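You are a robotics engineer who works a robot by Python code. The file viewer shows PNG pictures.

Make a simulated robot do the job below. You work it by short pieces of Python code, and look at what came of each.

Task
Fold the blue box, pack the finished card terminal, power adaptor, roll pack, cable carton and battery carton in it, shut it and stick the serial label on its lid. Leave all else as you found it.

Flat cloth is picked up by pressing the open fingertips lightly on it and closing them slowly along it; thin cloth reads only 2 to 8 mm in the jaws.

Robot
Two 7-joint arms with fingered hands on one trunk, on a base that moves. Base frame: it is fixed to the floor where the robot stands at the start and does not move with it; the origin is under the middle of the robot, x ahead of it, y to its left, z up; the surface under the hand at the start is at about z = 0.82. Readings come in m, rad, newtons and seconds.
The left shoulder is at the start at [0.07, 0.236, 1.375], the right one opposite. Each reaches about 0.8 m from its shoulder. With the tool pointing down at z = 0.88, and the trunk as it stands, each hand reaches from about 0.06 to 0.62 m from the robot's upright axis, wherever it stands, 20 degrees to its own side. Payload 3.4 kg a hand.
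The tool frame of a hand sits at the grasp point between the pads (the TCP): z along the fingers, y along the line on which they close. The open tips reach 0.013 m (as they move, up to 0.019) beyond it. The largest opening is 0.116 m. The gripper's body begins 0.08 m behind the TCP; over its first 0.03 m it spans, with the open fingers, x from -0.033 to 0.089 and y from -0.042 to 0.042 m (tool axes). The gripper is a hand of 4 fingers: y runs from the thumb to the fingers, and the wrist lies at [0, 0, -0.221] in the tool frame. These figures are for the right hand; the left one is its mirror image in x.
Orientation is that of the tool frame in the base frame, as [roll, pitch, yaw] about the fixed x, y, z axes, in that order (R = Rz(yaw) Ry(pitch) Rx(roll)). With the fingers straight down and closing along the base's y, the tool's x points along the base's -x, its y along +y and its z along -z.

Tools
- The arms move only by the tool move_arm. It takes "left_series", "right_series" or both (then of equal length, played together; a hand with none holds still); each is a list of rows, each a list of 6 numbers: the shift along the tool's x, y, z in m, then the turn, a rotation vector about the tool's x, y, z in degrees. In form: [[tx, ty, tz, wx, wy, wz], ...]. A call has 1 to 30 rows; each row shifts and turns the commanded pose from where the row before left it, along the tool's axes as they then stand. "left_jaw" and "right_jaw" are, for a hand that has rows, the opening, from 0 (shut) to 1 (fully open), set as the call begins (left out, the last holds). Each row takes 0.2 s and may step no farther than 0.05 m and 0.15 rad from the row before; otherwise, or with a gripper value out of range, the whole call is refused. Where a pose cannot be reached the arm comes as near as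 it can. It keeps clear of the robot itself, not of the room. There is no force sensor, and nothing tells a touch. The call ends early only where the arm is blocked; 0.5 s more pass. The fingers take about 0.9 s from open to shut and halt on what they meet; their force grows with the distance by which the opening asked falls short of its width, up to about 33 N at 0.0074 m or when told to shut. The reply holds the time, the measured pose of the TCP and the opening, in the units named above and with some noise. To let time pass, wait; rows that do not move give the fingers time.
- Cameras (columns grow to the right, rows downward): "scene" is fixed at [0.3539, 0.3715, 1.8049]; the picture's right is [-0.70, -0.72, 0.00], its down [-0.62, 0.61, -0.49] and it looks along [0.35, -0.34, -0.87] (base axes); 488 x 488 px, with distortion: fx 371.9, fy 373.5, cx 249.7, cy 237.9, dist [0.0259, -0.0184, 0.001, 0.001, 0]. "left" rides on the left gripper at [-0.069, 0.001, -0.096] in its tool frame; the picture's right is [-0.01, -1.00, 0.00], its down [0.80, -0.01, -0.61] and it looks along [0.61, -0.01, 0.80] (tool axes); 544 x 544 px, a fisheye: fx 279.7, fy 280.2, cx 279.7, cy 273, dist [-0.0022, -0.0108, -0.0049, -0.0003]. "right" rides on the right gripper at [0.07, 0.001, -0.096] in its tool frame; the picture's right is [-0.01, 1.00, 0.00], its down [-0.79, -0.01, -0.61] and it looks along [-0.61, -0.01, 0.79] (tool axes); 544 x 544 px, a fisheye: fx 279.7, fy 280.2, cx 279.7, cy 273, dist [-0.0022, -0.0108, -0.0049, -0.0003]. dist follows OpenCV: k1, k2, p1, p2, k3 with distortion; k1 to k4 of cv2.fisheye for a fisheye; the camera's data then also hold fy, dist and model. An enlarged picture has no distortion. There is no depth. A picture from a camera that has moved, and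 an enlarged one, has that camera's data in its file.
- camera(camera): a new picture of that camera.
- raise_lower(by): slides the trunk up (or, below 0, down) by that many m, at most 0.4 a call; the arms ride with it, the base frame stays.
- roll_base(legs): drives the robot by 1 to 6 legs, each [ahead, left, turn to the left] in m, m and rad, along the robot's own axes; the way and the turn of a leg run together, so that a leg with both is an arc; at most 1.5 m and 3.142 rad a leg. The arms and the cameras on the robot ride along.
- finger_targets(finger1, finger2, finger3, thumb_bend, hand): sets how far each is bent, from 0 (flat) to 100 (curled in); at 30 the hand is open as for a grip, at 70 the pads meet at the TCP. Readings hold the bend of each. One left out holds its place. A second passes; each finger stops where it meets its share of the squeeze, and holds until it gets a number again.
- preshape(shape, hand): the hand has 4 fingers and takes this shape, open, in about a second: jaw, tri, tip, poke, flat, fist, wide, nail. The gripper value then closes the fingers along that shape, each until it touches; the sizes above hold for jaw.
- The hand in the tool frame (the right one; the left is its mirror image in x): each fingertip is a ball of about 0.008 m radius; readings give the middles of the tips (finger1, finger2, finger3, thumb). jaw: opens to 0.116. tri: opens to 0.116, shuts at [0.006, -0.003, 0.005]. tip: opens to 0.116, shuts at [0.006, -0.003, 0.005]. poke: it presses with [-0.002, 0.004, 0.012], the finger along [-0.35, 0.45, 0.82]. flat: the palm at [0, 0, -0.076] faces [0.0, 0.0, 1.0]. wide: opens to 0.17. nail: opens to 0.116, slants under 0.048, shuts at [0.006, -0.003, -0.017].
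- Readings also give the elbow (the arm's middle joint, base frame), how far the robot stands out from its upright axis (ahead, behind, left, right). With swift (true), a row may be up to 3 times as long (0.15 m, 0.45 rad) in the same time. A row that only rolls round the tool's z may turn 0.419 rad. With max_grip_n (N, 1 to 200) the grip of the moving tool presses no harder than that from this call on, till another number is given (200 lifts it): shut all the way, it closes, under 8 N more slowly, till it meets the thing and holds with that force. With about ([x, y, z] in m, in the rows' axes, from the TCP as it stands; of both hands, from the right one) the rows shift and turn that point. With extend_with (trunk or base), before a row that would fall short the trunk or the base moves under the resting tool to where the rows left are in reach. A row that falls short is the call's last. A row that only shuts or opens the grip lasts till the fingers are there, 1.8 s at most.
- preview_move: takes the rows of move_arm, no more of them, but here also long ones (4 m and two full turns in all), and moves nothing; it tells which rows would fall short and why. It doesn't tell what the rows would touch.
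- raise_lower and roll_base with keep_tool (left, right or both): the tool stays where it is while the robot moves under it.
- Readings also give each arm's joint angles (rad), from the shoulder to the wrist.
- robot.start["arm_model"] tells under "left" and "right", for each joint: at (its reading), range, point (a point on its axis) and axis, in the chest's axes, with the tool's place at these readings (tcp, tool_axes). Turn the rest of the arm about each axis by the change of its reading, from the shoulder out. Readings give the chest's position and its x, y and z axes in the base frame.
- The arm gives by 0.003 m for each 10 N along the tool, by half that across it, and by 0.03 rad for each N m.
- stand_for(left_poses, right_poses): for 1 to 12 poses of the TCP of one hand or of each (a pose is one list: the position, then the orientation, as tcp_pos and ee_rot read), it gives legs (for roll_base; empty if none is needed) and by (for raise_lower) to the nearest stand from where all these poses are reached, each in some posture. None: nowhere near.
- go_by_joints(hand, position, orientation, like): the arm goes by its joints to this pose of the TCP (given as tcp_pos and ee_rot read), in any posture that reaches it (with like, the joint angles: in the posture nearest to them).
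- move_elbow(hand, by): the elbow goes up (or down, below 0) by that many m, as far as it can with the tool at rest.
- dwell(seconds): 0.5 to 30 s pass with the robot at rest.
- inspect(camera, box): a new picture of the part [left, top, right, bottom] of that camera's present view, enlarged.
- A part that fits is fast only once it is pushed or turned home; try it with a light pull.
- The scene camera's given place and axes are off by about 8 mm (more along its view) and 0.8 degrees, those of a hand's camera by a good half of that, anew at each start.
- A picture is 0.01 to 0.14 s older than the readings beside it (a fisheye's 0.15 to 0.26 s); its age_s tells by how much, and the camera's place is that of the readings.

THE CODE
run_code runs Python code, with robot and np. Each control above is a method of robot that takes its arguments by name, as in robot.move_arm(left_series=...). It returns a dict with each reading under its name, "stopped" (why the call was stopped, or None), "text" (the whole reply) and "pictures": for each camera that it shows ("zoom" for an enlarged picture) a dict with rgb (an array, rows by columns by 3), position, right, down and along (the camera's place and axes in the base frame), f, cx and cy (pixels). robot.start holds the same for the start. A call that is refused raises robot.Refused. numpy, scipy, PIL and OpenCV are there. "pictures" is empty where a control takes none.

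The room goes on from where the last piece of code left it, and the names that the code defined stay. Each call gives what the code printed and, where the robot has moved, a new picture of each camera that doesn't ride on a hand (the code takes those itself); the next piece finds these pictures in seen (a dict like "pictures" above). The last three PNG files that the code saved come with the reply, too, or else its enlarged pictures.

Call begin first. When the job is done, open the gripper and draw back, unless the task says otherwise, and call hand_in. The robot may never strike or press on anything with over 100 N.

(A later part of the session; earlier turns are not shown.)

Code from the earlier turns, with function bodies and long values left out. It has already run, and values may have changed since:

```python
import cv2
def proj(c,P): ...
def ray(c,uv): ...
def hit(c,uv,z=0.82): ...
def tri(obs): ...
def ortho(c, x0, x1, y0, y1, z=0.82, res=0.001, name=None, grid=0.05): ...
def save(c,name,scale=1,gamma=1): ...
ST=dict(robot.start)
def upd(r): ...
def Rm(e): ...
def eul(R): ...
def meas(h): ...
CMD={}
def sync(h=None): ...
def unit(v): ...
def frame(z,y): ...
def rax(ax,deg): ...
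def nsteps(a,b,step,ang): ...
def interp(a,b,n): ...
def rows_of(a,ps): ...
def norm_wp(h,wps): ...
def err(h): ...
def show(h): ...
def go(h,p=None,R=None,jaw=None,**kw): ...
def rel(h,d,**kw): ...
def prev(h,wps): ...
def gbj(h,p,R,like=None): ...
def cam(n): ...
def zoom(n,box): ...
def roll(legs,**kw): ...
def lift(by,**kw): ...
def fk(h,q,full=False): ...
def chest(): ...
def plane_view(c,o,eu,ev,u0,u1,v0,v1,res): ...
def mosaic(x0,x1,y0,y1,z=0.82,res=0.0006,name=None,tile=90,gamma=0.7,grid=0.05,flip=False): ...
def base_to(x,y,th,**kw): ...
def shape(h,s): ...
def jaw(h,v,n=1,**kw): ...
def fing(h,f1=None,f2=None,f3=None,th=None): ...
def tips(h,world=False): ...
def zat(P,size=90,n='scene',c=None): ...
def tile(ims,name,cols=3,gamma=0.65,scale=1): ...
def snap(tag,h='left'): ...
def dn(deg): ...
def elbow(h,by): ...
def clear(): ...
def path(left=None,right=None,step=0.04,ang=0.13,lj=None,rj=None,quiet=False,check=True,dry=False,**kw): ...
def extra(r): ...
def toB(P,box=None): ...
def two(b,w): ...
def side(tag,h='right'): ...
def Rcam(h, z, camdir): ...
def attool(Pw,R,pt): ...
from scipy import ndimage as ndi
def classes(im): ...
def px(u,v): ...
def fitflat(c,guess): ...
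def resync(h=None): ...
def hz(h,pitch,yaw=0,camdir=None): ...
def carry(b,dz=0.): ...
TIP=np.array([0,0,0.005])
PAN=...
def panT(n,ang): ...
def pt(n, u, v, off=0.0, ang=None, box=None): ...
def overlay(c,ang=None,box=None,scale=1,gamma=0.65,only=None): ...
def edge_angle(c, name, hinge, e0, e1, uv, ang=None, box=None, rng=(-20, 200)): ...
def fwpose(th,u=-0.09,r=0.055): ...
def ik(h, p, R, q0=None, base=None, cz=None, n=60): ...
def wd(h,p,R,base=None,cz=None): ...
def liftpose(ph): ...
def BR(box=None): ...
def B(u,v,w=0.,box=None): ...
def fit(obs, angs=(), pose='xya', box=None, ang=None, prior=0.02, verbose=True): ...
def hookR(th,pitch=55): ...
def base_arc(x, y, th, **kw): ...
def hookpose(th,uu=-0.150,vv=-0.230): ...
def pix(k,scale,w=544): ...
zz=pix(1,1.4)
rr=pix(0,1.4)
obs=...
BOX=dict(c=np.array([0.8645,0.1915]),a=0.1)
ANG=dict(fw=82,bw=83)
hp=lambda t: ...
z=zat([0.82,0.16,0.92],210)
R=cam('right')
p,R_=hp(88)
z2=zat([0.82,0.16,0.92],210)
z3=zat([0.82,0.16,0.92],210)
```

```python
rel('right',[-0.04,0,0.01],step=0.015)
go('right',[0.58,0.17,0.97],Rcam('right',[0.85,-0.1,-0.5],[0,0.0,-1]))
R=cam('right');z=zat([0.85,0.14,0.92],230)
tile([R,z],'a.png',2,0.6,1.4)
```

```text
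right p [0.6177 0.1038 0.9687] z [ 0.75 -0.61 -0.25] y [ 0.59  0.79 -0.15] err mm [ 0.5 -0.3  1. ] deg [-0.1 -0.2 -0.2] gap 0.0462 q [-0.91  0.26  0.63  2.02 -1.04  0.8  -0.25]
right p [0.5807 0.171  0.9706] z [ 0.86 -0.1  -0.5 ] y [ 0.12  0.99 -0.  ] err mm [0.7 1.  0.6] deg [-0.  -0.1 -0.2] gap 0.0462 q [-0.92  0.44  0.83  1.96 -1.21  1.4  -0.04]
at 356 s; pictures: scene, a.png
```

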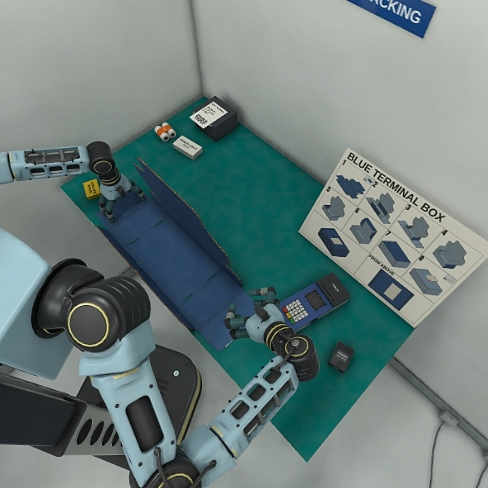

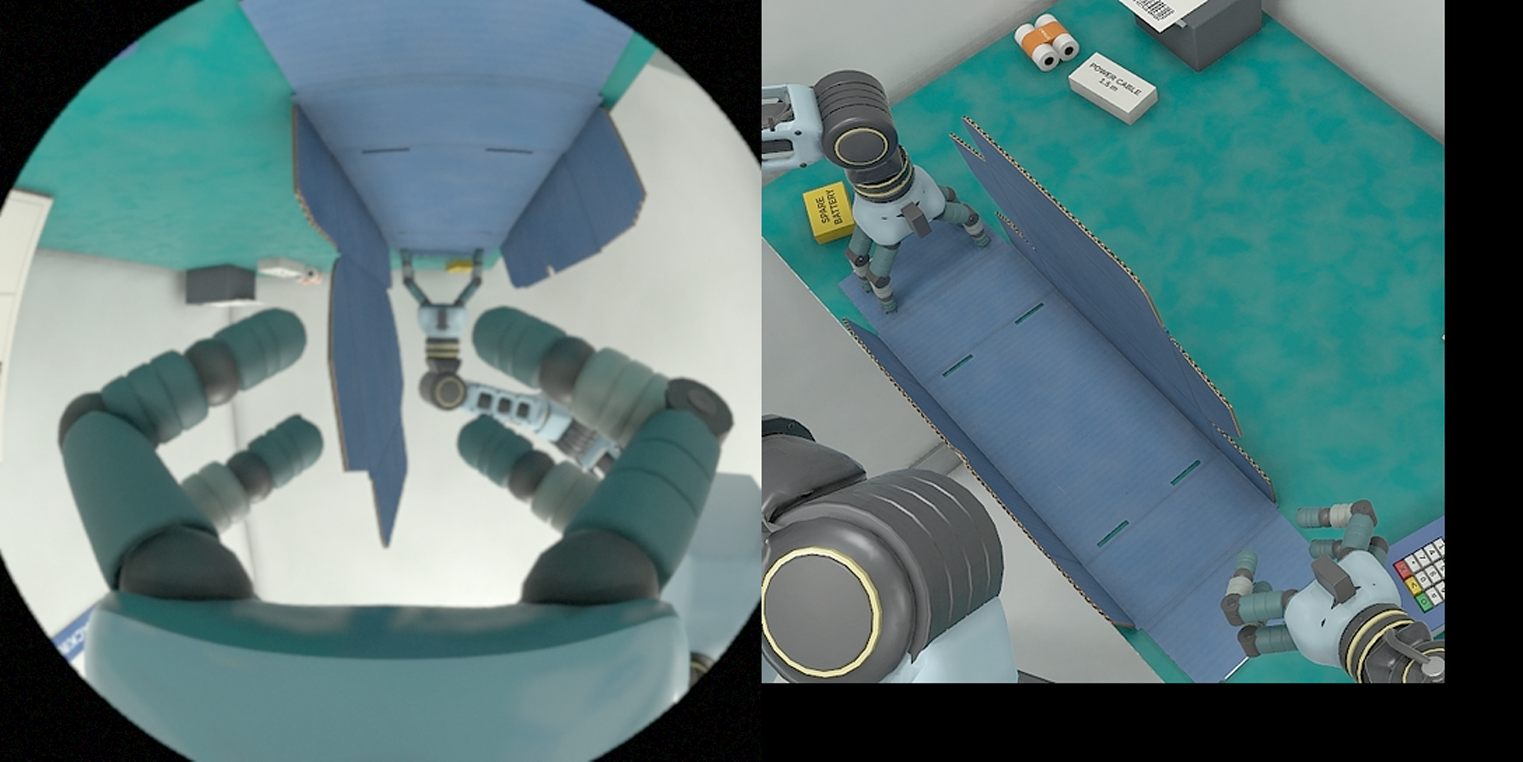

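```python
from scipy.spatial import cKDTree
SLOTS=[[(s*122.7,t*28),(s*126.9,t*28),(s*126.9,t*62.7),(s*122.7,t*62.7)] for s in(-1,1) for t in(-1,1)]
SAMP={}
for n,(par,h,poly) in PAN.items():
    pts=[]
    for pl in [poly]+(SLOTS if n=='base' else []):
        P=np.array(pl,float)
        for p,q in zip(P,np.roll(P,-1,0)): pts.append(np.linspace(p,q,max(2,int(np.linalg.norm(p-q)/0.7))))
    P=np.vstack(pts)/1e3;SAMP[n]=np.c_[P,np.full(len(P),-0.001)]
def feats(c):
    im=cv2.GaussianBlur(np.ascontiguousarray(c['rgb']).astype(np.float32),(0,0),0.8)+1;r,g,b=im[...,0],im[...,1],im[...,2]
    blue=(b>1.17*g)&(b>1.4*r)&(b>20);blue=ndi.binary_opening(blue,iterations=1)
    green=(g>0.98*b)&(g>1.8*r)&(g>20)
    brown=(r>1.12*b)&(r>0.98*g)&(r<1.5*g)&(b>0.4*r)&(r<170)
    nb=ndi.binary_dilation(blue,iterations=4)
    f=(brown&nb)|(ndi.binary_dilation(blue)&ndi.binary_dilation(green))
    j,i=np.nonzero(f);F=np.c_[i,j].astype(float)
    if len(F)>900: F=F[np.random.default_rng(0).choice(len(F),900,replace=False)]
    return F
def model_pts(b,a,names):
    o=[]
    for n in names:
        R_,t=panT(n,a);o.append(SAMP[n]@R_.T+t)
    return np.vstack(o)@BR(b).T+B(0,0,0,b)
def afit(cams,angs=(),pose='xya',box=None,ang=None,names=None,scales=(8,3,1.5),verbose=True):
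    box=dict(box or BOX);ang=dict(ANG if ang is None else ang);t=box.get('tilt',(0,0));names=names or list(PAN)
    full=dict(x=box['c'][0]*1e3,y=box['c'][1]*1e3,a=box['a'],z=box.get('z',0)*1e3,r=t[0],p=t[1])
    x0=np.array([full[k] for k in pose]+[ang.get(k,0) for k in angs],float);F=[feats(c) for c in cams]
    def un(x):
        f=dict(full);f.update(zip(pose,x));b=dict(c=np.array([f['x'],f['y']])/1e3,a=float(f['a']))
        if f['z'] or f['r'] or f['p']: b.update(z=f['z']/1e3,tilt=(f['r'],f['p']))
        a=dict(ang);a.update({k:float(v) for k,v in zip(angs,x[len(pose):])});return b,a
    x=x0.copy()
    for sc in scales:
      for it in range(6):
        M=model_pts(*un(x),names);Ms=[model_pts(*un(x+0.1*e),names) for e in np.eye(len(x))];JJ=[];rr_=[];ww=[]
        for c,f in zip(cams,F):
            uv=proj(c,M);d,i=cKDTree(uv).query(f);i=np.clip(i,1,len(M)-2)
            ta=uv[i+1]-uv[i];tb=uv[i]-uv[i-1];t_=np.where((np.linalg.norm(ta,axis=1)<np.linalg.norm(tb,axis=1))[:,None]&(np.linalg.norm(ta,axis=1)>1e-6)[:,None],ta,tb)
            nn=np.c_[-t_[:,1],t_[:,0]];nn/=np.linalg.norm(nn,axis=1)[:,None]+1e-9
            mm=np.linalg.norm(M[i]-c['position'],axis=1)/c['f']*1e3
            rr_.append(((f-uv[i])*nn).sum(1)*mm);ww.append(1/(1+(d*mm/sc)**2)**2)
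            JJ.append(np.stack([((proj(c,m[i])-uv[i])*nn).sum(1)*mm/0.1 for m in Ms],1))
        J=np.vstack(JJ);r_=np.concatenate(rr_);w=np.concatenate(ww);H=J.T@(J*w[:,None])
        x=x+np.linalg.solve(H+2*np.eye(len(x)),J.T@(w*r_))
    b,a=un(x)
    if verbose: print({k:np.round(v,4).tolist() for k,v in b.items()},{k:round(a[k],1) for k in angs},'weight',dict(zip(list(pose)+list(angs),np.diag(H).round(0).tolist())),'inl %.2f'%(w>0.25).mean())
    return b,a
ANG=dict(fw=72,bw=96)
b,a=afit([z],('fw','bw','lid','wingm','efm','ebm'))
b2,a2=afit([R],('fw','bw','lid'))
tile([overlay(R,a2,b2),overlay(z,a,b)],'a.png',2,1,1.2)
```

```text
{'c': [0.8655, 0.1931], 'a': -0.439} {'fw': 73.6, 'bw': 96.5, 'lid': 0.3, 'wingm': 1.3, 'efm': 0.1, 'ebm': -1.6} weight {'x': 5.0, 'y': 491.0, 'a': 2280.0, 'fw': 469.0, 'bw': 4906.0, 'lid': 2628.0, 'wingm': 20.0, 'efm': 52.0, 'ebm': 4.0} inl 0.78
{'c': [0.8632, 0.1928], 'a': -0.6193} {'fw': 69.5, 'bw': 93.8, 'lid': 4.1} weight {'x': 11.0, 'y': 128.0, 'a': 1259.0, 'fw': 0.0, 'bw': 1053.0, 'lid': 335.0} inl 0.86
at 356 s; pictures: a.png
```

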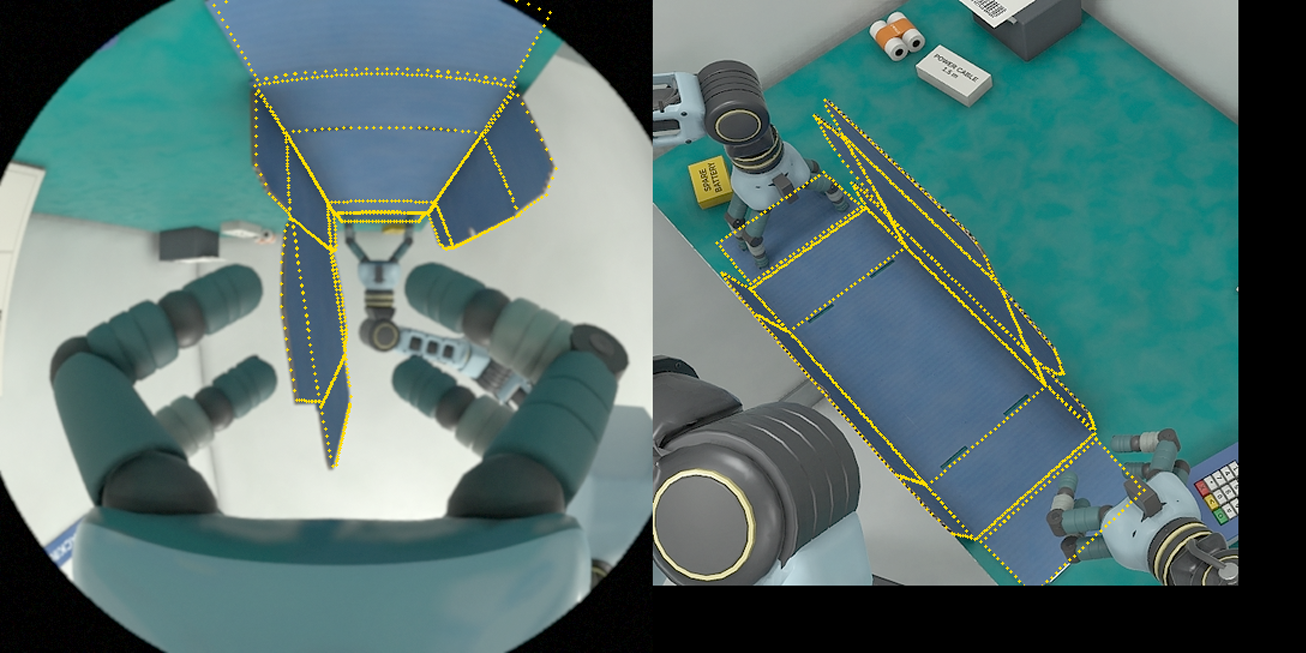

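```python
BOX=dict(c=np.array([0.8655,0.193]),a=-0.45);ANG=dict(fw=73.5,bw=96.5)
shape('right','jaw');jaw('right',0)
elbow('right',0.08)
Rp=Rcam('right',[0.45,-0.62,-0.64],[-1,0.3,0])
def lidpush(th,vv=-0.235): return attool(pt('lid',-0.10,vv,0.0125,dict(bw=th)),Rp,[0.012*0,0,0.005]),Rp
p,_=lidpush(110)
path(right=[([0.66,0.2,1.0],Rp),(p,Rp)])
print(tips('right',True))
path(right=[lidpush(100),lidpush(90)],step=0.008)
z=zat([0.85,0.14,0.92],230);afit([z],('fw','bw'),ang=dict(fw=73,bw=88))
path(right=[lidpush(110)],step=0.015)
z=zat([0.85,0.14,0.92],230);b,a=afit([z],('fw','bw'),ang=dict(fw=73,bw=91))
save(overlay(z,a,b),'a.png',1.4)
```

```text
right elbow [0.3757, 0.4806, 1.1927] None [0.568, 0.263, 0.383, 0.59] [-1.14  0.63  0.79  1.95 -1.    1.19 -0.15]
Traceback (most recent call last):
  File "code54", line 8, in <module>
    path(right=[([0.66,0.2,1.0],Rp),(p,Rp)])
    ~~~~^^^^^^^^^^^^^^^^^^^^^^^^^^^^^^^^^^^^
  File "code19", line 22, in path
    raise RuntimeError('PREVIEW(%d rows) %s'%(len(idx),msg))
RuntimeError: PREVIEW(10 rows) ['right hand would fall short: row 5, 6, 7, 8, 9, 10 (row 5: joint 1, 4 at its end (1 is at the shoulder); short by 0.008 m and 0.07 rad; the last pose is in reach with the trunk moved by 0.05 m; with extend_with the robot looks for a place from which the rows are in reach)']
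at 363 s; pictures: scene
```

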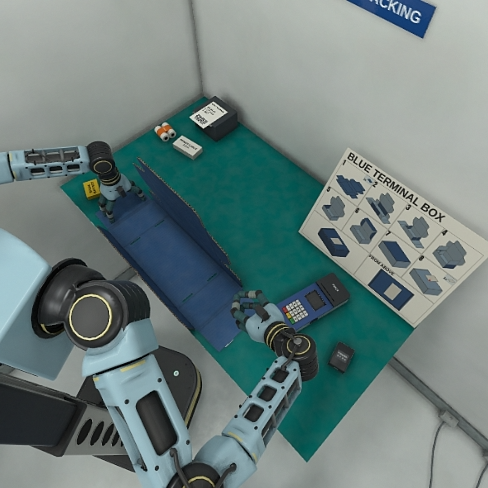

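```python
path(left=[(B(0.27,0.02,0.14),None)],step=0.02)
path(right=[([0.55,0.22,1.02],None)])
base_to(0.76,0.86,np.radians(-62));show('left');show('right')
base_to(0.76,0.88,np.radians(-85));print(clear())
lift(0.03)
QR=[0.7,0.6,-1.2,1.9,0.9,-1.6,-0.5]
gbj('right',[0.62,0.47,1.0],dn(0),like=QR);print(ST['right_elbow'])
show('left')
```

```text
left p [1.1365 0.2127 0.9581] z [-0.   -0.01 -1.  ] y [-0.01  1.   -0.01] err mm [ 0.9  1.8 -2.9] deg [-0.1 -0.3  0.1] gap 0.1045 q [ 1.1   0.63 -1.32  1.67  1.19 -1.56 -2.64]
right p [0.5557 0.216  1.0187] z [ 0.86 -0.1  -0.51] y [0.12 0.99 0.  ] err mm [ 5.7 -4.  -1.3] deg [ 0.1  0.1 -0.2] gap 0.0 q [-1.11  0.34  1.03  2.1  -1.09  1.5  -0.05]
base [0.755, 0.8658, -1.089] stopped None out [0.552, 0.263, 0.445, 0.592]
left p [1.0987 0.5074 0.9584] z [ 0. -0. -1.] y [-0.01  1.   -0.  ] err mm [0. 0. 0.] deg [0. 0. 0.] gap 0.1045 q [ 1.1   0.63 -1.32  1.66  1.19 -1.56 -2.64]
right p [0.5186 0.512  1.0188] z [ 0.86 -0.1  -0.5 ] y [0.12 0.99 0.  ] err mm [0. 0. 0.] deg [0. 0. 0.] gap 0.0 q [-1.11  0.34  1.03  2.1  -1.09  1.5  -0.05]
base [0.762, 0.8838, -1.479] stopped None out [0.551, 0.263, 0.446, 0.592]
0.152
chest [0.7594, 0.8793, 1.3237] None [-0.831, 0.109]
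right p [0.6203 0.4694 0.9998] z [-0. -0. -1.] y [ 1. -0. -0.] err mm [ 0.3 -0.6 -0.2] deg [-0.1  0.1 -0.1] gap 0.0 q [ 0.75  0.84 -1.    2.07  1.07 -1.73 -0.44]
[0.3574, 0.6238, 1.1895]
left p [0.9408 0.4189 0.9876] z [-0.   -0.01 -1.  ] y [ 0.38  0.93 -0.01] err mm [ 0.4 -0.2  0.3] deg [0.  0.1 0. ] gap 0.1045 q [ 1.1   0.64 -1.32  1.68  1.19 -1.56 -2.63]
at 376 s; pictures: scene
```

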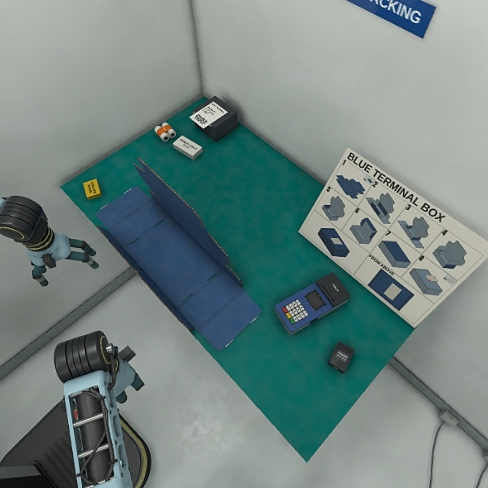

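```python
path(left=[([1.04,0.52,0.96],dn(90))],right=[([0.58,0.52,1.0],dn(10))])
base_to(0.82,0.61,np.radians(-80));print(clear())
path(left=[(B(0.258,-0.002,0.05),dn(90+BOX['a']))]);resync();print(clear())
go('left',B(0.258,-0.002,0.008),step=0.012)
Rp=Rcam('right',[0.3,-0.45,-0.84],[-0.6,0.8,0])
def lidpush(th,vv=-0.215): return attool(pt('lid',-0.09,vv,0.0,dict(bw=th)),Rp,[0,0,0.005])+[0,0.025,0],Rp
path(right=[([0.70,0.22,1.0],Rp),lidpush(112)])
print(tips('right',True))
path(right=[lidpush(100),lidpush(88)],step=0.008);print(tips('right',True))
z=zat([0.85,0.14,0.92],230);afit([z],('fw','bw'),ang=dict(fw=73,bw=88))
path(right=[lidpush(112)],step=0.015)
z2=zat([0.85,0.14,0.92],230);b,a=afit([z2],('fw','bw'),ang=dict(fw=73,bw=91))
tile([z,overlay(z2,a,b)],'a.png',2,1,1.2)
```

```text
left p [1.036  0.522  0.9598] z [ 0.  0. -1.] y [-0.  1.  0.] err mm [-4.   2.  -0.2] deg [ 0.1 -0.2  0.2] gap 0.1045 q [ 0.89  1.11 -1.29  2.08  1.15 -1.42 -2.27]
right p [0.5813 0.5184 0.9995] z [ 0.  0. -1.] y [0.99 0.17 0.  ] err mm [ 1.3 -1.6 -0.5] deg [ 0.3 -0.2 -0.1] gap 0.0 q [ 0.65  1.08 -0.97  2.29  1.11 -1.64 -0.58]
base [0.8173, 0.608, -1.449] stopped stopped in leg 2: the robot was blocked (the scanner: something stands in an arm's way); the commanded pose is now the measured one out [0.455, 0.263, 0.538, 0.536]
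0.005
left p [1.1226 0.1881 0.8708] z [ 0.    0.01 -1.  ] y [0.   1.   0.01] err mm [-0.9 -0.9 -0.2] deg [ 0.5 -0.   0.2] gap 0.1045 q [ 0.84  0.88 -1.34  1.6   1.1  -1.26 -2.52]
0.044
left p [1.1234 0.189  0.8342] z [ 0.  0. -1.] y [0.01 1.   0.  ] err mm [-0.1  0.   5.2] deg [0. 0. 0.] gap 0.1045 q [ 0.8   0.81 -1.35  1.48  1.07 -1.18 -2.56]
right p [0.7716 0.1861 0.947 ] z [ 0.3  -0.45 -0.84] y [ 0.8   0.6  -0.04] err mm [-2.1  1.9  3.6] deg [0.  0.1 0.1] gap 0.0 q [ 0.49  0.85 -1.17  2.2   0.36 -1.16 -0.82]
[[0.7679 0.2002 0.9327]
 [0.7865 0.1742 0.9533]
 [0.7795 0.1687 0.9544]
 [0.7603 0.1956 0.9331]]
right p [0.7731 0.1316 0.9549] z [ 0.3  -0.45 -0.84] y [ 0.8   0.6  -0.04] err mm [-0.2  0.1  1.7] deg [ 0.   0.1 -0. ] gap 0.0 q [ 0.59  0.8  -1.13  2.05  0.5  -1.12 -0.93]
[[0.7694 0.1457 0.9406]
 [0.7879 0.1197 0.9612]
 [0.781  0.1142 0.9623]
 [0.7618 0.1412 0.941 ]]
{'c': [0.8644, 0.1929], 'a': -0.3696} {'fw': 73.5, 'bw': 89.8} weight {'x': 24.0, 'y': 373.0, 'a': 2153.0, 'fw': 437.0, 'bw': 1656.0} inl 0.75
right p [0.7734 0.186  0.9422] z [ 0.3  -0.45 -0.84] y [ 0.8   0.6  -0.04] err mm [-0.3  1.8 -1.2] deg [0.  0.1 0.1] gap 0.0 q [ 0.48  0.84 -1.17  2.19  0.35 -1.15 -0.82]
{'c': [0.864, 0.1926], 'a': -0.2727} {'fw': 73.4, 'bw': 89.7} weight {'x': 22.0, 'y': 237.0, 'a': 1563.0, 'fw': 193.0, 'bw': 1767.0} inl 0.67
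at 392 s; pictures: scene, a.png
```

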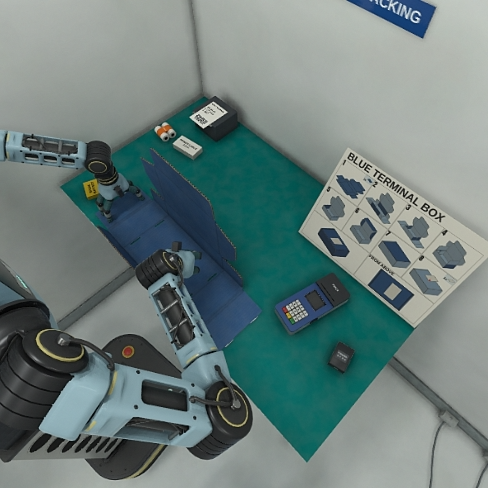

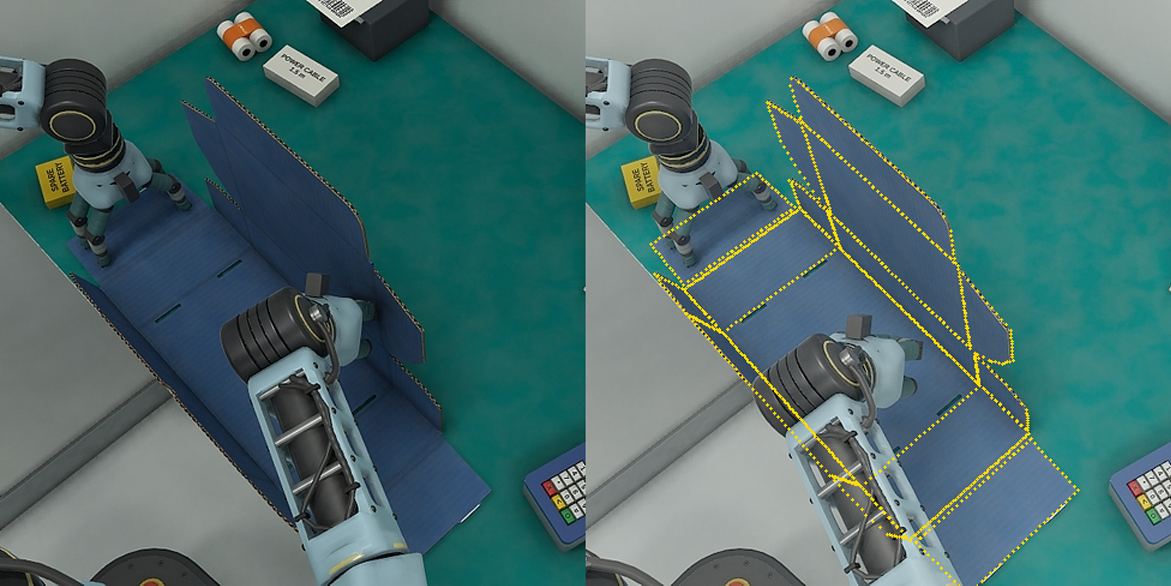

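```python
BOX=dict(c=np.array([0.865,0.193]),a=-0.35);ANG=dict(fw=73.5,bw=89.7)
elbow('left',-0.03);print(clear())
Rf=BR()@rax([1,0,0],-8)@dn(90)
path(right=[([0.80,0.24,0.97],dn(50)),(B(0.01,0.09,0.13),Rf)],rj=0.5);resync('right')
OUT=tips('right')[:2].mean(0);INN=tips('right')[2:].mean(0);print(OUT,INN)
def fwo(th,r=0.058): return attool(pt('fw',0.03,0.086+r,-0.0105,dict(fw=th)),Rf,OUT),Rf
p,_=fwo(66)
path(right=[(p+[0,0,0.06],Rf),(p,Rf)]+[fwo(t) for t in(80,95,110,120,128,134)],step=0.012)
z=zat([0.85,0.18,0.9],200);afit([z],('fw','bw'),ang=dict(fw=132,bw=90))
path(right=[fwo(t) for t in(120,105,90,82)],step=0.012)
z2=zat([0.85,0.18,0.9],200);b,a=afit([z2],('fw','bw'),ang=dict(fw=93,bw=90))
R=cam('right')
tile([z,overlay(z2,a,b),overlay(R,a,b)],'a.png',3,1,0.9)
```

```text
left elbow [1.2471, 0.4449, 1.1593] None [0.522, 0.263, 0.482, 0.493] [ 0.63  0.77 -1.11  1.48  0.95 -1.28 -2.62]
0.061
right p [0.8758 0.2839 0.9504] z [-0.   -0.14 -0.99] y [ 0.01  0.99 -0.14] err mm [ 0.3  1.  -0.6] deg [-0.1 -0.1 -0.1] gap 0.058 q [ 0.86  0.27 -1.49  1.94  0.75 -1.71 -1.44]
[-0.0003  0.0369  0.0052] [-0.0003 -0.0365  0.0049]
right p [0.895  0.2103 0.8802] z [ 0.   -0.13 -0.99] y [-0.    0.99 -0.13] err mm [0.2 0.8 1.5] deg [ 0.3 -0.   0.4] gap 0.0587 q [ 0.87  0.17 -1.5   1.5   0.75 -1.45 -1.67]
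{'c': [0.8643, 0.1896], 'a': 0.337} {'fw': 126.2, 'bw': 89.6} weight {'x': 45.0, 'y': 328.0, 'a': 2096.0, 'fw': 0.0, 'bw': 5626.0} inl 0.91
right p [0.8959 0.2607 0.8883] z [-0.   -0.14 -0.99] y [ 0.    0.99 -0.14] err mm [0.8 0.3 1.8] deg [-0.1  0.   0.3] gap 0.0576 q [ 0.83  0.19 -1.55  1.67  0.69 -1.53 -1.53]
{'c': [0.8645, 0.1883], 'a': 0.6327} {'fw': 93.0, 'bw': 89.6} weight {'x': 41.0, 'y': 239.0, 'a': 1450.0, 'fw': 0.0, 'bw': 4958.0} inl 0.89
at 402 s; pictures: scene, a.png
```

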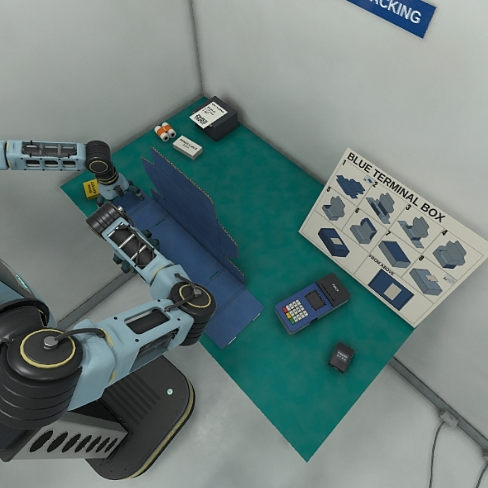

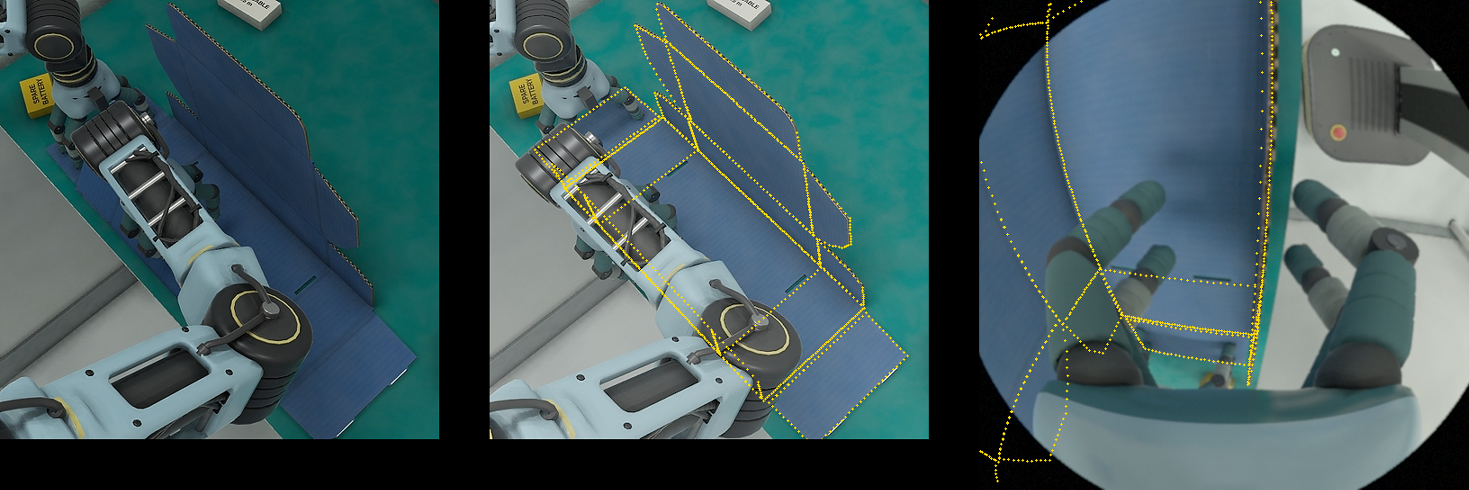

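```python
b,a=afit([R],('fw',),ang=dict(fw=91,bw=89.6))
BOX=dict(c=np.array([0.865,0.1885]),a=0.63);ANG=dict(fw=91,bw=89.6)
rel('right',[0,0,0.08],step=0.02)
def endR(h,pitch=45,yaw=0,camlow=True):
    s=1 if h=='right' else -1
    zv=BR()@rax([0,0,1],yaw)@np.array([s*np.cos(np.radians(pitch)),0,-np.sin(np.radians(pitch))])
    cd=BR()@rax([0,0,1],yaw)@np.array([-s*np.sin(np.radians(pitch)),0,-np.cos(np.radians(pitch))])
    return Rcam(h,zv,cd if camlow else -cd)
path(right=[(B(-0.14,0.05,0.16),BR()@dn(90)),(B(-0.25,0.0,0.14),endR('right',60))])
go('left',B(0.258,0.0,0.13),step=0.025)
base_to(0.76,0.60,np.radians(-82),keep_tool='both');print(clear())
path(left=[(B(0.16,0.0,0.13),dn(135)),(B(0.05,0.0,0.12),dn(180+BOX['a']))],lj=0.95);resync();print(clear())
go('left',B(0.05,0.0,0.006),step=0.02)
jaw('right',0.62)
R=cam('right');z=zat([0.80,0.18,0.9],200);b,a=afit([z],('fw','bw'));afit([R],('fw','bw'));print(tips('right'))
tile([overlay(R,a,b),overlay(z,a,b)],'a.png',2,1,1.1)
```

```text
{'c': [0.8668, 0.1868], 'a': 0.4584} {'fw': 90.6} weight {'x': 5.0, 'y': 858.0, 'a': 1155.0, 'fw': 584.0} inl 1.00
right p [0.8946 0.2602 0.9685] z [ 0.   -0.14 -0.99] y [ 0.    0.99 -0.14] err mm [-0.5 -0.2  2. ] deg [-0.1 -0.1  0.3] gap 0.0578 q [ 0.92  0.21 -1.44  1.84  0.8  -1.72 -1.49]
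right p [0.6145 0.1838 0.9629] z [ 0.5   0.01 -0.87] y [-0.01  1.    0.  ] err mm [-0.5 -2.   1.9] deg [0.1 0.1 0.2] gap 0.0578 q [ 0.63  1.34 -1.09  1.93  1.72 -0.94 -2.68]
left p [1.1232 0.1928 0.9523] z [ 0.  0. -1.] y [0.01 1.   0.  ] err mm [0.2 1.5 1.3] deg [-0.1  0.1 -0. ] gap 0.1029 q [ 0.73  0.93 -1.    1.81  1.09 -1.53 -2.52]
WALL clearance 0.027
base [0.7628, 0.5987, -1.441] stopped None out [0.523, 0.263, 0.532, 0.558]
0.065
left p [0.9158 0.1892 0.9392] z [ 0.  0. -1.] y [-1.   -0.01 -0.  ] err mm [ 0.8  0.2 -1.8] deg [ 0.1 -0.1 -0.1] gap 0.1088 q [ 0.63  0.45 -0.96  1.76  0.77 -1.75 -0.73]
0.191
left p [0.9169 0.1894 0.8322] z [-0. -0. -1.] y [-1.   -0.01  0.  ] err mm [1.9 0.4 5.2] deg [-0.2  0.2 -0. ] gap 0.1088 q [ 0.54  0.39 -1.05  1.48  0.66 -1.46 -0.83]
{'c': [0.8644, 0.1889], 'a': 0.5523} {'fw': 89.1, 'bw': 89.5} weight {'x': 37.0, 'y': 555.0, 'a': 2670.0, 'fw': 452.0, 'bw': 4552.0} inl 0.95
{'c': [0.858, 0.1817], 'a': 0.2722} {'fw': 85.2, 'bw': 89.8} weight {'x': 52.0, 'y': 79.0, 'a': 1141.0, 'fw': 33.0, 'bw': 17.0} inl 0.74
[[ 0.0192  0.0441  0.0054]
 [-0.0191  0.0426  0.0053]
 [-0.019  -0.0434  0.0059]
 [ 0.0187 -0.0443  0.0052]]
at 418 s; pictures: scene, a.png
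```

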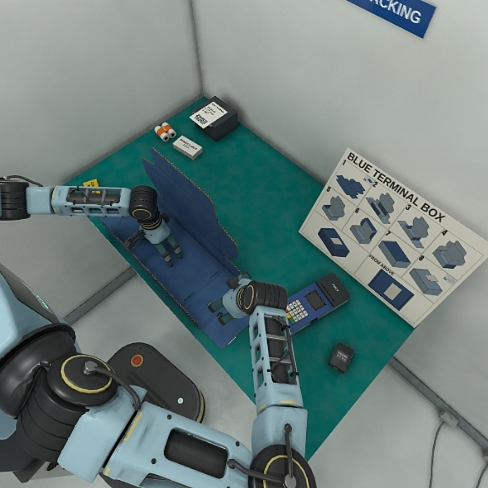

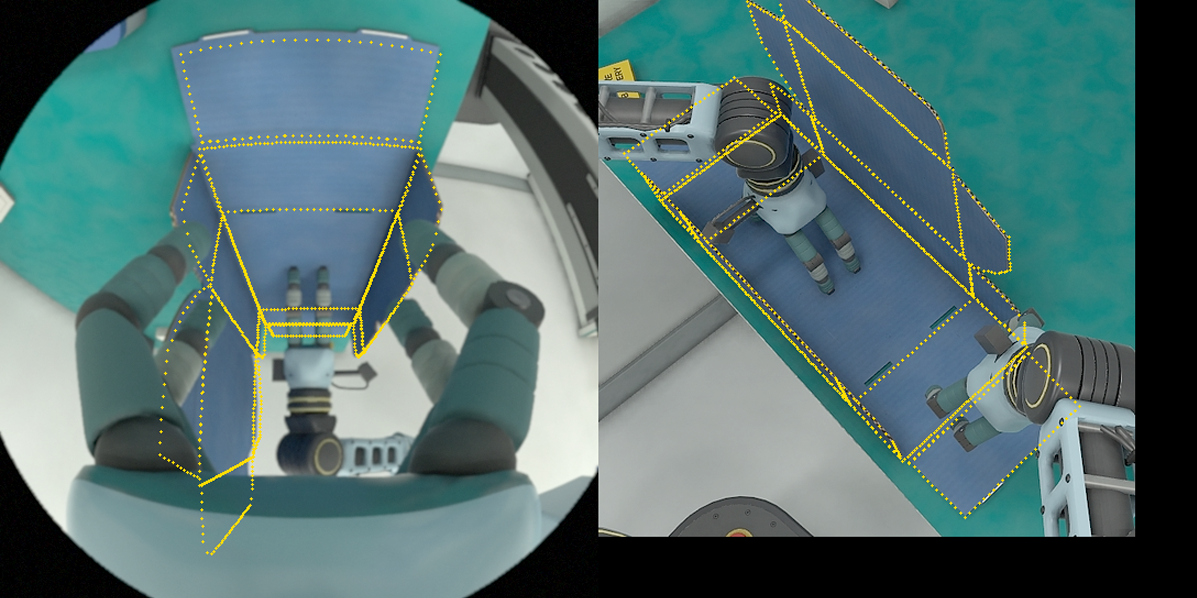

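```python
BOX=dict(c=np.array([0.865,0.189]),a=0.55);ANG=dict(fw=90,bw=89.5)
def earpose(h,name,th,R_,tip,d=0.052,w=0.052,off=-0.0105):
    s=-1 if name[2]=='m' else 1;t=1 if name[1]=='f' else -1
    return attool(pt(name,s*(0.1284+d),t*(0.086+w),off,dict(ANG,**{name:th})),R_,tip),R_
Re=endR('right',48,-12);T=tips('right').copy()
eb=lambda th,**k:earpose('right','ebm',th,Re,T[2],**k)
p,_=eb(0,off=-0.019)
wp=[(p+[-0.06,0.0,0.035],Re),(p,Re)]+[eb(t) for t in list(range(10,131,15))+[136]]
path(right=wp,dry=True)
path(right=wp[:2],step=0.02)
R=cam('right')
path(right=wp[2:],step=0.012)
z=zat([0.76,0.18,0.87],130);R2=cam('right')
path(right=[eb(t) for t in(120,105,90,75)],step=0.012)
z2=zat([0.76,0.18,0.87],130);R3=cam('right');b,a=afit([z2],('fw','bw','ebm'),ang=dict(ANG,ebm=95))
tile([R,overlay(R2,dict(ANG,ebm=135)),overlay(z,dict(ANG,ebm=135)),overlay(R3,a,b),overlay(z2,a,b)],'a.png',3,0.9,0.9)
```

```text
in reach
right p [0.6794 0.1314 0.8634] z [ 0.66 -0.14 -0.74] y [ 0.2   0.98 -0.  ] err mm [ 2.9  2.5 -0.1] deg [-0.1 -0.1 -0.1] gap 0.0725 q [ 0.51  0.9  -1.13  1.58  1.61 -0.61 -2.59]
right p [0.7602 0.19   0.8627] z [ 0.66 -0.14 -0.74] y [ 0.2   0.98 -0.  ] err mm [ 1.5 -0.7 -1.3] deg [-0.1 -0.1 -0.2] gap 0.0715 q [ 0.48  0.81 -1.23  1.76  1.11 -0.55 -2.07]
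right p [0.7051 0.1938 0.8638] z [ 0.66 -0.13 -0.74] y [0.2  0.98 0.  ] err mm [-0.2 -1.2 -0.3] deg [ 0.  -0.1 -0.1] gap 0.0714 q [ 0.47  0.97 -1.23  1.81  1.31 -0.49 -2.26]
{'c': [0.8636, 0.1888], 'a': 0.3826} {'fw': 88.6, 'bw': 86.6, 'ebm': 94.4} weight {'x': 92.0, 'y': 584.0, 'a': 2914.0, 'fw': 799.0, 'bw': 853.0, 'ebm': 56.0} inl 0.94
at 428 s; pictures: scene, a.png
```

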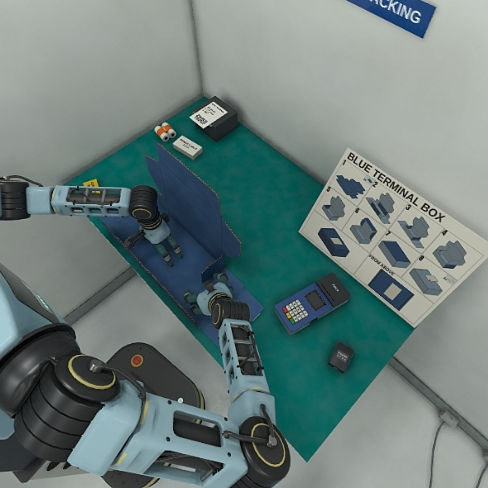

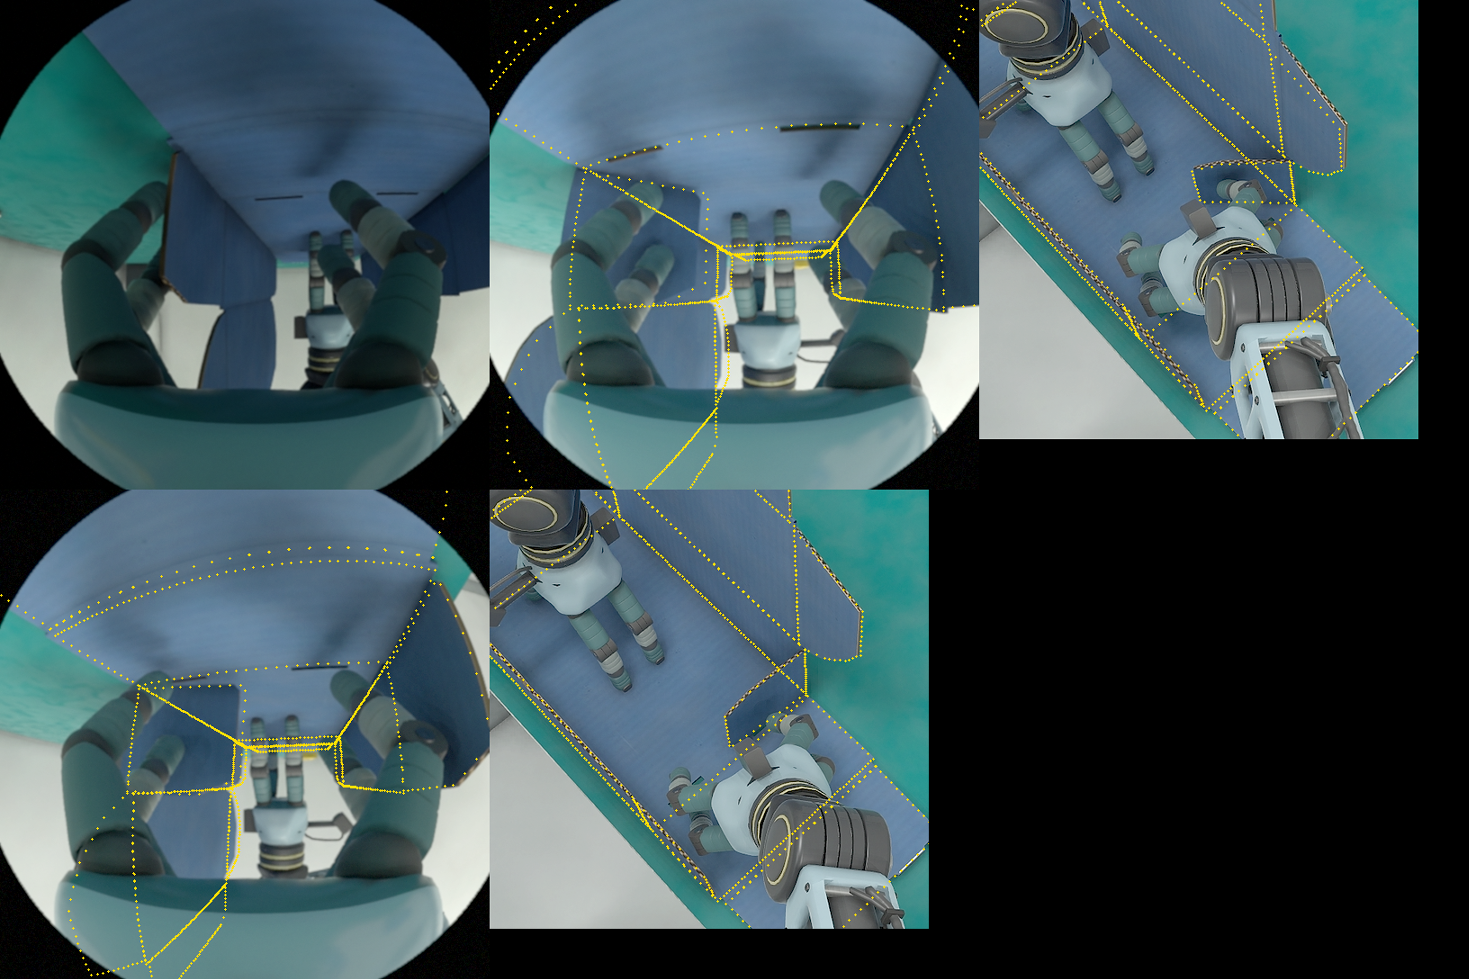

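```python
ANG.update(bw=86.6,fw=89,ebm=94)
Re=endR('right',48,-8)
ef=lambda th,**k:earpose('right','efm',th,Re,T[1],**k)
p,_=ef(0,off=-0.019)
wp=[(CMD['right'][0]+[-0.085,0,0.03],Re),(p+[-0.06,0.0,0.035],Re),(p,Re)]+[ef(t) for t in list(range(10,131,15))+[136]]
path(right=wp,dry=True)
path(right=wp[:3],step=0.02)
R=cam('right')
path(right=wp[3:],step=0.012)
z=zat([0.76,0.18,0.87],130)
path(right=[ef(t) for t in(120,105,90,75)]+[(B(-0.22,0,0.07),None)],step=0.012)
z2=zat([0.76,0.18,0.87],130);R3=cam('right');b,a=afit([z2],('fw','bw','ebm','efm'),ang=dict(ANG,efm=95))
tile([R,overlay(z,dict(ANG,efm=135)),overlay(R3,a,b),overlay(z2,a,b)],'a.png',2,0.9,1)
```

```text
in reach
right p [0.6641 0.2526 0.8645] z [ 0.66 -0.09 -0.74] y [ 0.14  0.99 -0.  ] err mm [3.6 0.4 1.7] deg [-0.2 -0.  -0.3] gap 0.0715 q [ 0.32  1.15 -1.22  1.95  1.42 -0.41 -2.45]
right p [0.7434 0.1914 0.8649] z [ 0.67 -0.09 -0.74] y [ 0.14  0.99 -0.  ] err mm [-0.5 -0.7  1. ] deg [-0.1 -0.2 -0.3] gap 0.0714 q [ 0.51  0.85 -1.24  1.75  1.28 -0.56 -2.26]
right p [0.6444 0.1859 0.8913] z [ 0.67 -0.09 -0.74] y [ 0.14  0.99 -0.  ] err mm [-0.6 -1.   0.3] deg [-0.1 -0.2 -0.4] gap 0.0718 q [ 0.44  1.14 -1.13  1.84  1.67 -0.57 -2.64]
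{'c': [0.8646, 0.1889], 'a': 0.3046} {'fw': 84.7, 'bw': 86.5, 'ebm': 93.9, 'efm': 92.1} weight {'x': 234.0, 'y': 455.0, 'a': 1599.0, 'fw': 277.0, 'bw': 1192.0, 'ebm': 82.0, 'efm': 69.0} inl 0.91
at 439 s; pictures: scene, a.png
```

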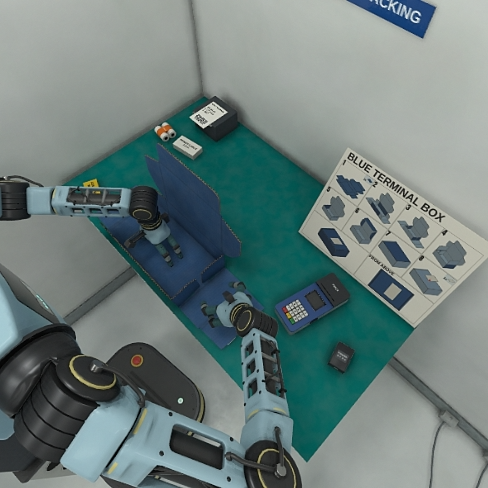

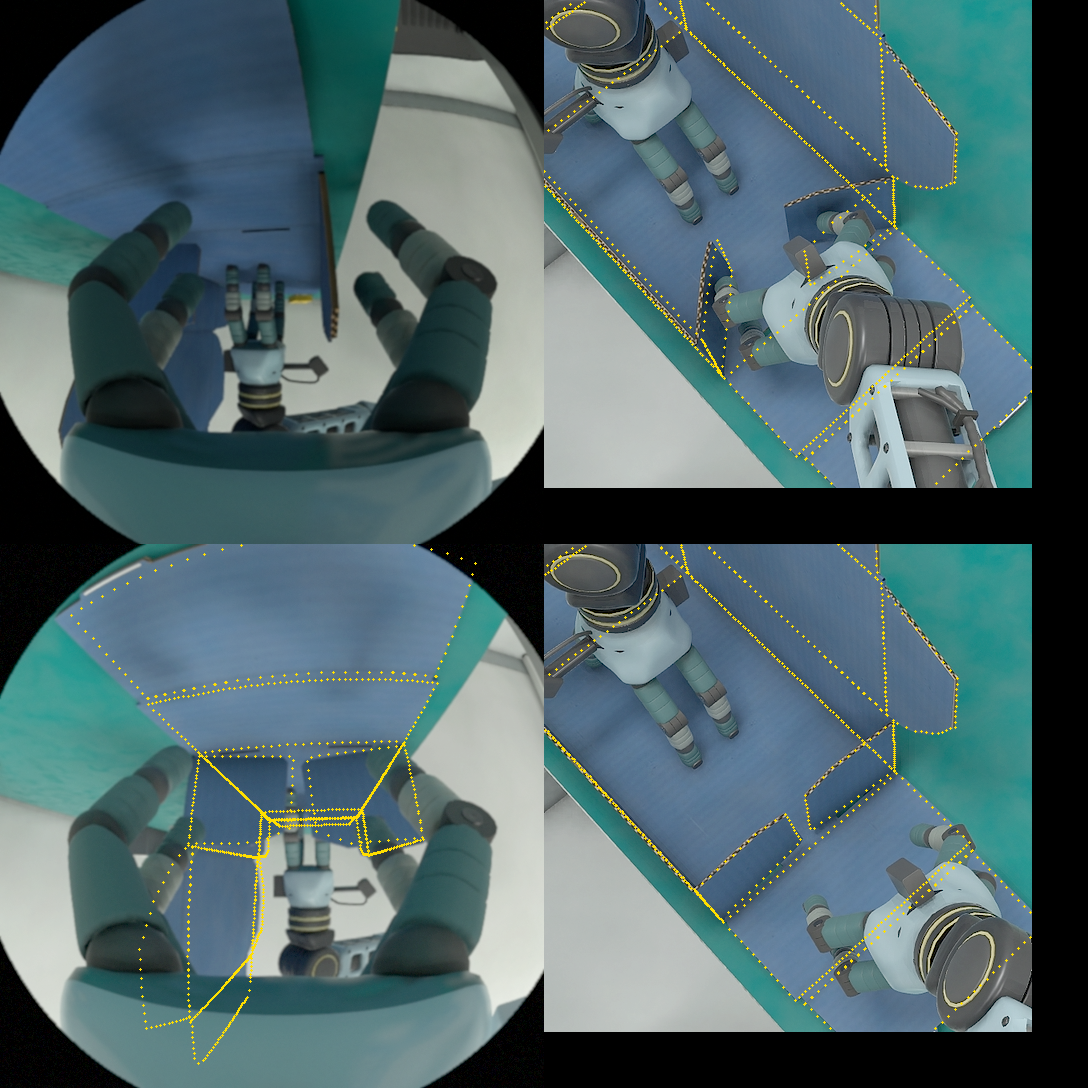

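```python
ANG.update(fw=84.7,bw=86.5,ebm=94,efm=92);BOX=dict(c=np.array([0.865,0.189]),a=0.3)
path(right=[(B(-0.24,0.0,0.16),None),([0.52,0.20,1.0],dn(40))],left=[(B(0.05,0.0,0.125),None)])
Rl=BR()@rax([1,0,0],-4)@dn(90)
path(left=[(B(0.04,0.04,0.125),dn(135)),(B(0.03,0.09,0.12),Rl)],lj=0.3);resync('left')
go('left',attool(pt('fw',0.03,0.086+0.025,-0.001),Rl,TIP),step=0.02)
jaw('left',0,max_grip_n=20)
p0,R0_=CMD['left'];g=toB(p0);Rb=BR().T@R0_
bs=[dict(c=np.array([0.84,0.24]),a=0),dict(c=np.array([0.73,0.242]),a=0)]
path(left=[carry(b,0.001) for b in bs],step=0.01)
BOX=bs[-1]
jaw('left',0.3)
rel('left',[0,0,0.11],step=0.02)
z=zat([0.73,0.2,0.9],260);L=cam('left');b,a=afit([z],('fw','bw','ebm','efm'));afit([L],('fw',))
tile([overlay(L,a,b),overlay(z,a,b)],'a.png',2,1,1.1)
```

```text
left p [0.915  0.1884 0.9482] z [ 0.  0. -1.] y [-1.   -0.01 -0.  ] err mm [ 0.  -0.9  2.2] deg [ 0.  -0.1  0.2] gap 0.1108 q [ 0.63  0.45 -0.96  1.77  0.77 -1.77 -0.73]
right p [0.5188 0.1997 0.9998] z [ 0. -0. -1.] y [ 0.76  0.64 -0.  ] err mm [-1.2 -0.3 -0.2] deg [-0.1 -0.   0.1] gap 0.0718 q [ 0.72  1.34 -1.04  2.21  1.24 -1.43 -1.29]
left p [0.8945 0.2793 0.9415] z [ 0.   -0.07 -1.  ] y [-0.01  1.   -0.07] err mm [-0.   0.1  0.5] deg [-0.2 -0.1  0.1] gap 0.0348 q [ 0.73  0.67 -1.32  2.14  0.8  -1.62 -1.91]
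left p [0.8949 0.2776 0.8498] z [ 0.   -0.07 -1.  ] y [-0.01  1.   -0.07] err mm [ 0.4 -0.2 -0.1] deg [ 0.1 -0.1  0. ] gap 0.0348 q [ 0.64  0.62 -1.43  1.9   0.65 -1.4  -1.97]
left p [0.7613 0.331  0.8518] z [ 0.01 -0.07 -1.  ] y [-0.    1.   -0.07] err mm [1.3 0.3 0.9] deg [ 0.1 -0.3  0.1] gap 0.0 q [ 0.57  0.22 -1.53  1.77  0.5  -1.56 -1.74]
left p [0.7614 0.3313 0.961 ] z [ 0.   -0.07 -1.  ] y [-0.    1.   -0.07] err mm [1.4 0.6 0.1] deg [-0.1 -0.1  0. ] gap 0.0348 q [ 0.66  0.2  -1.41  2.04  0.65 -1.87 -1.67]
{'c': [0.7359, 0.2379], 'a': 2.5925} {'fw': 78.9, 'bw': 87.0, 'ebm': 94.0, 'efm': 92.1} weight {'x': 18.0, 'y': 138.0, 'a': 832.0, 'fw': 156.0, 'bw': 490.0, 'ebm': 0.0, 'efm': 0.0} inl 0.54
{'c': [0.7304, 0.2389], 'a': 1.2827} {'fw': 81.0} weight {'x': 16.0, 'y': 706.0, 'a': 1801.0, 'fw': 1286.0} inl 0.94
at 455 s; pictures: scene, a.png
```

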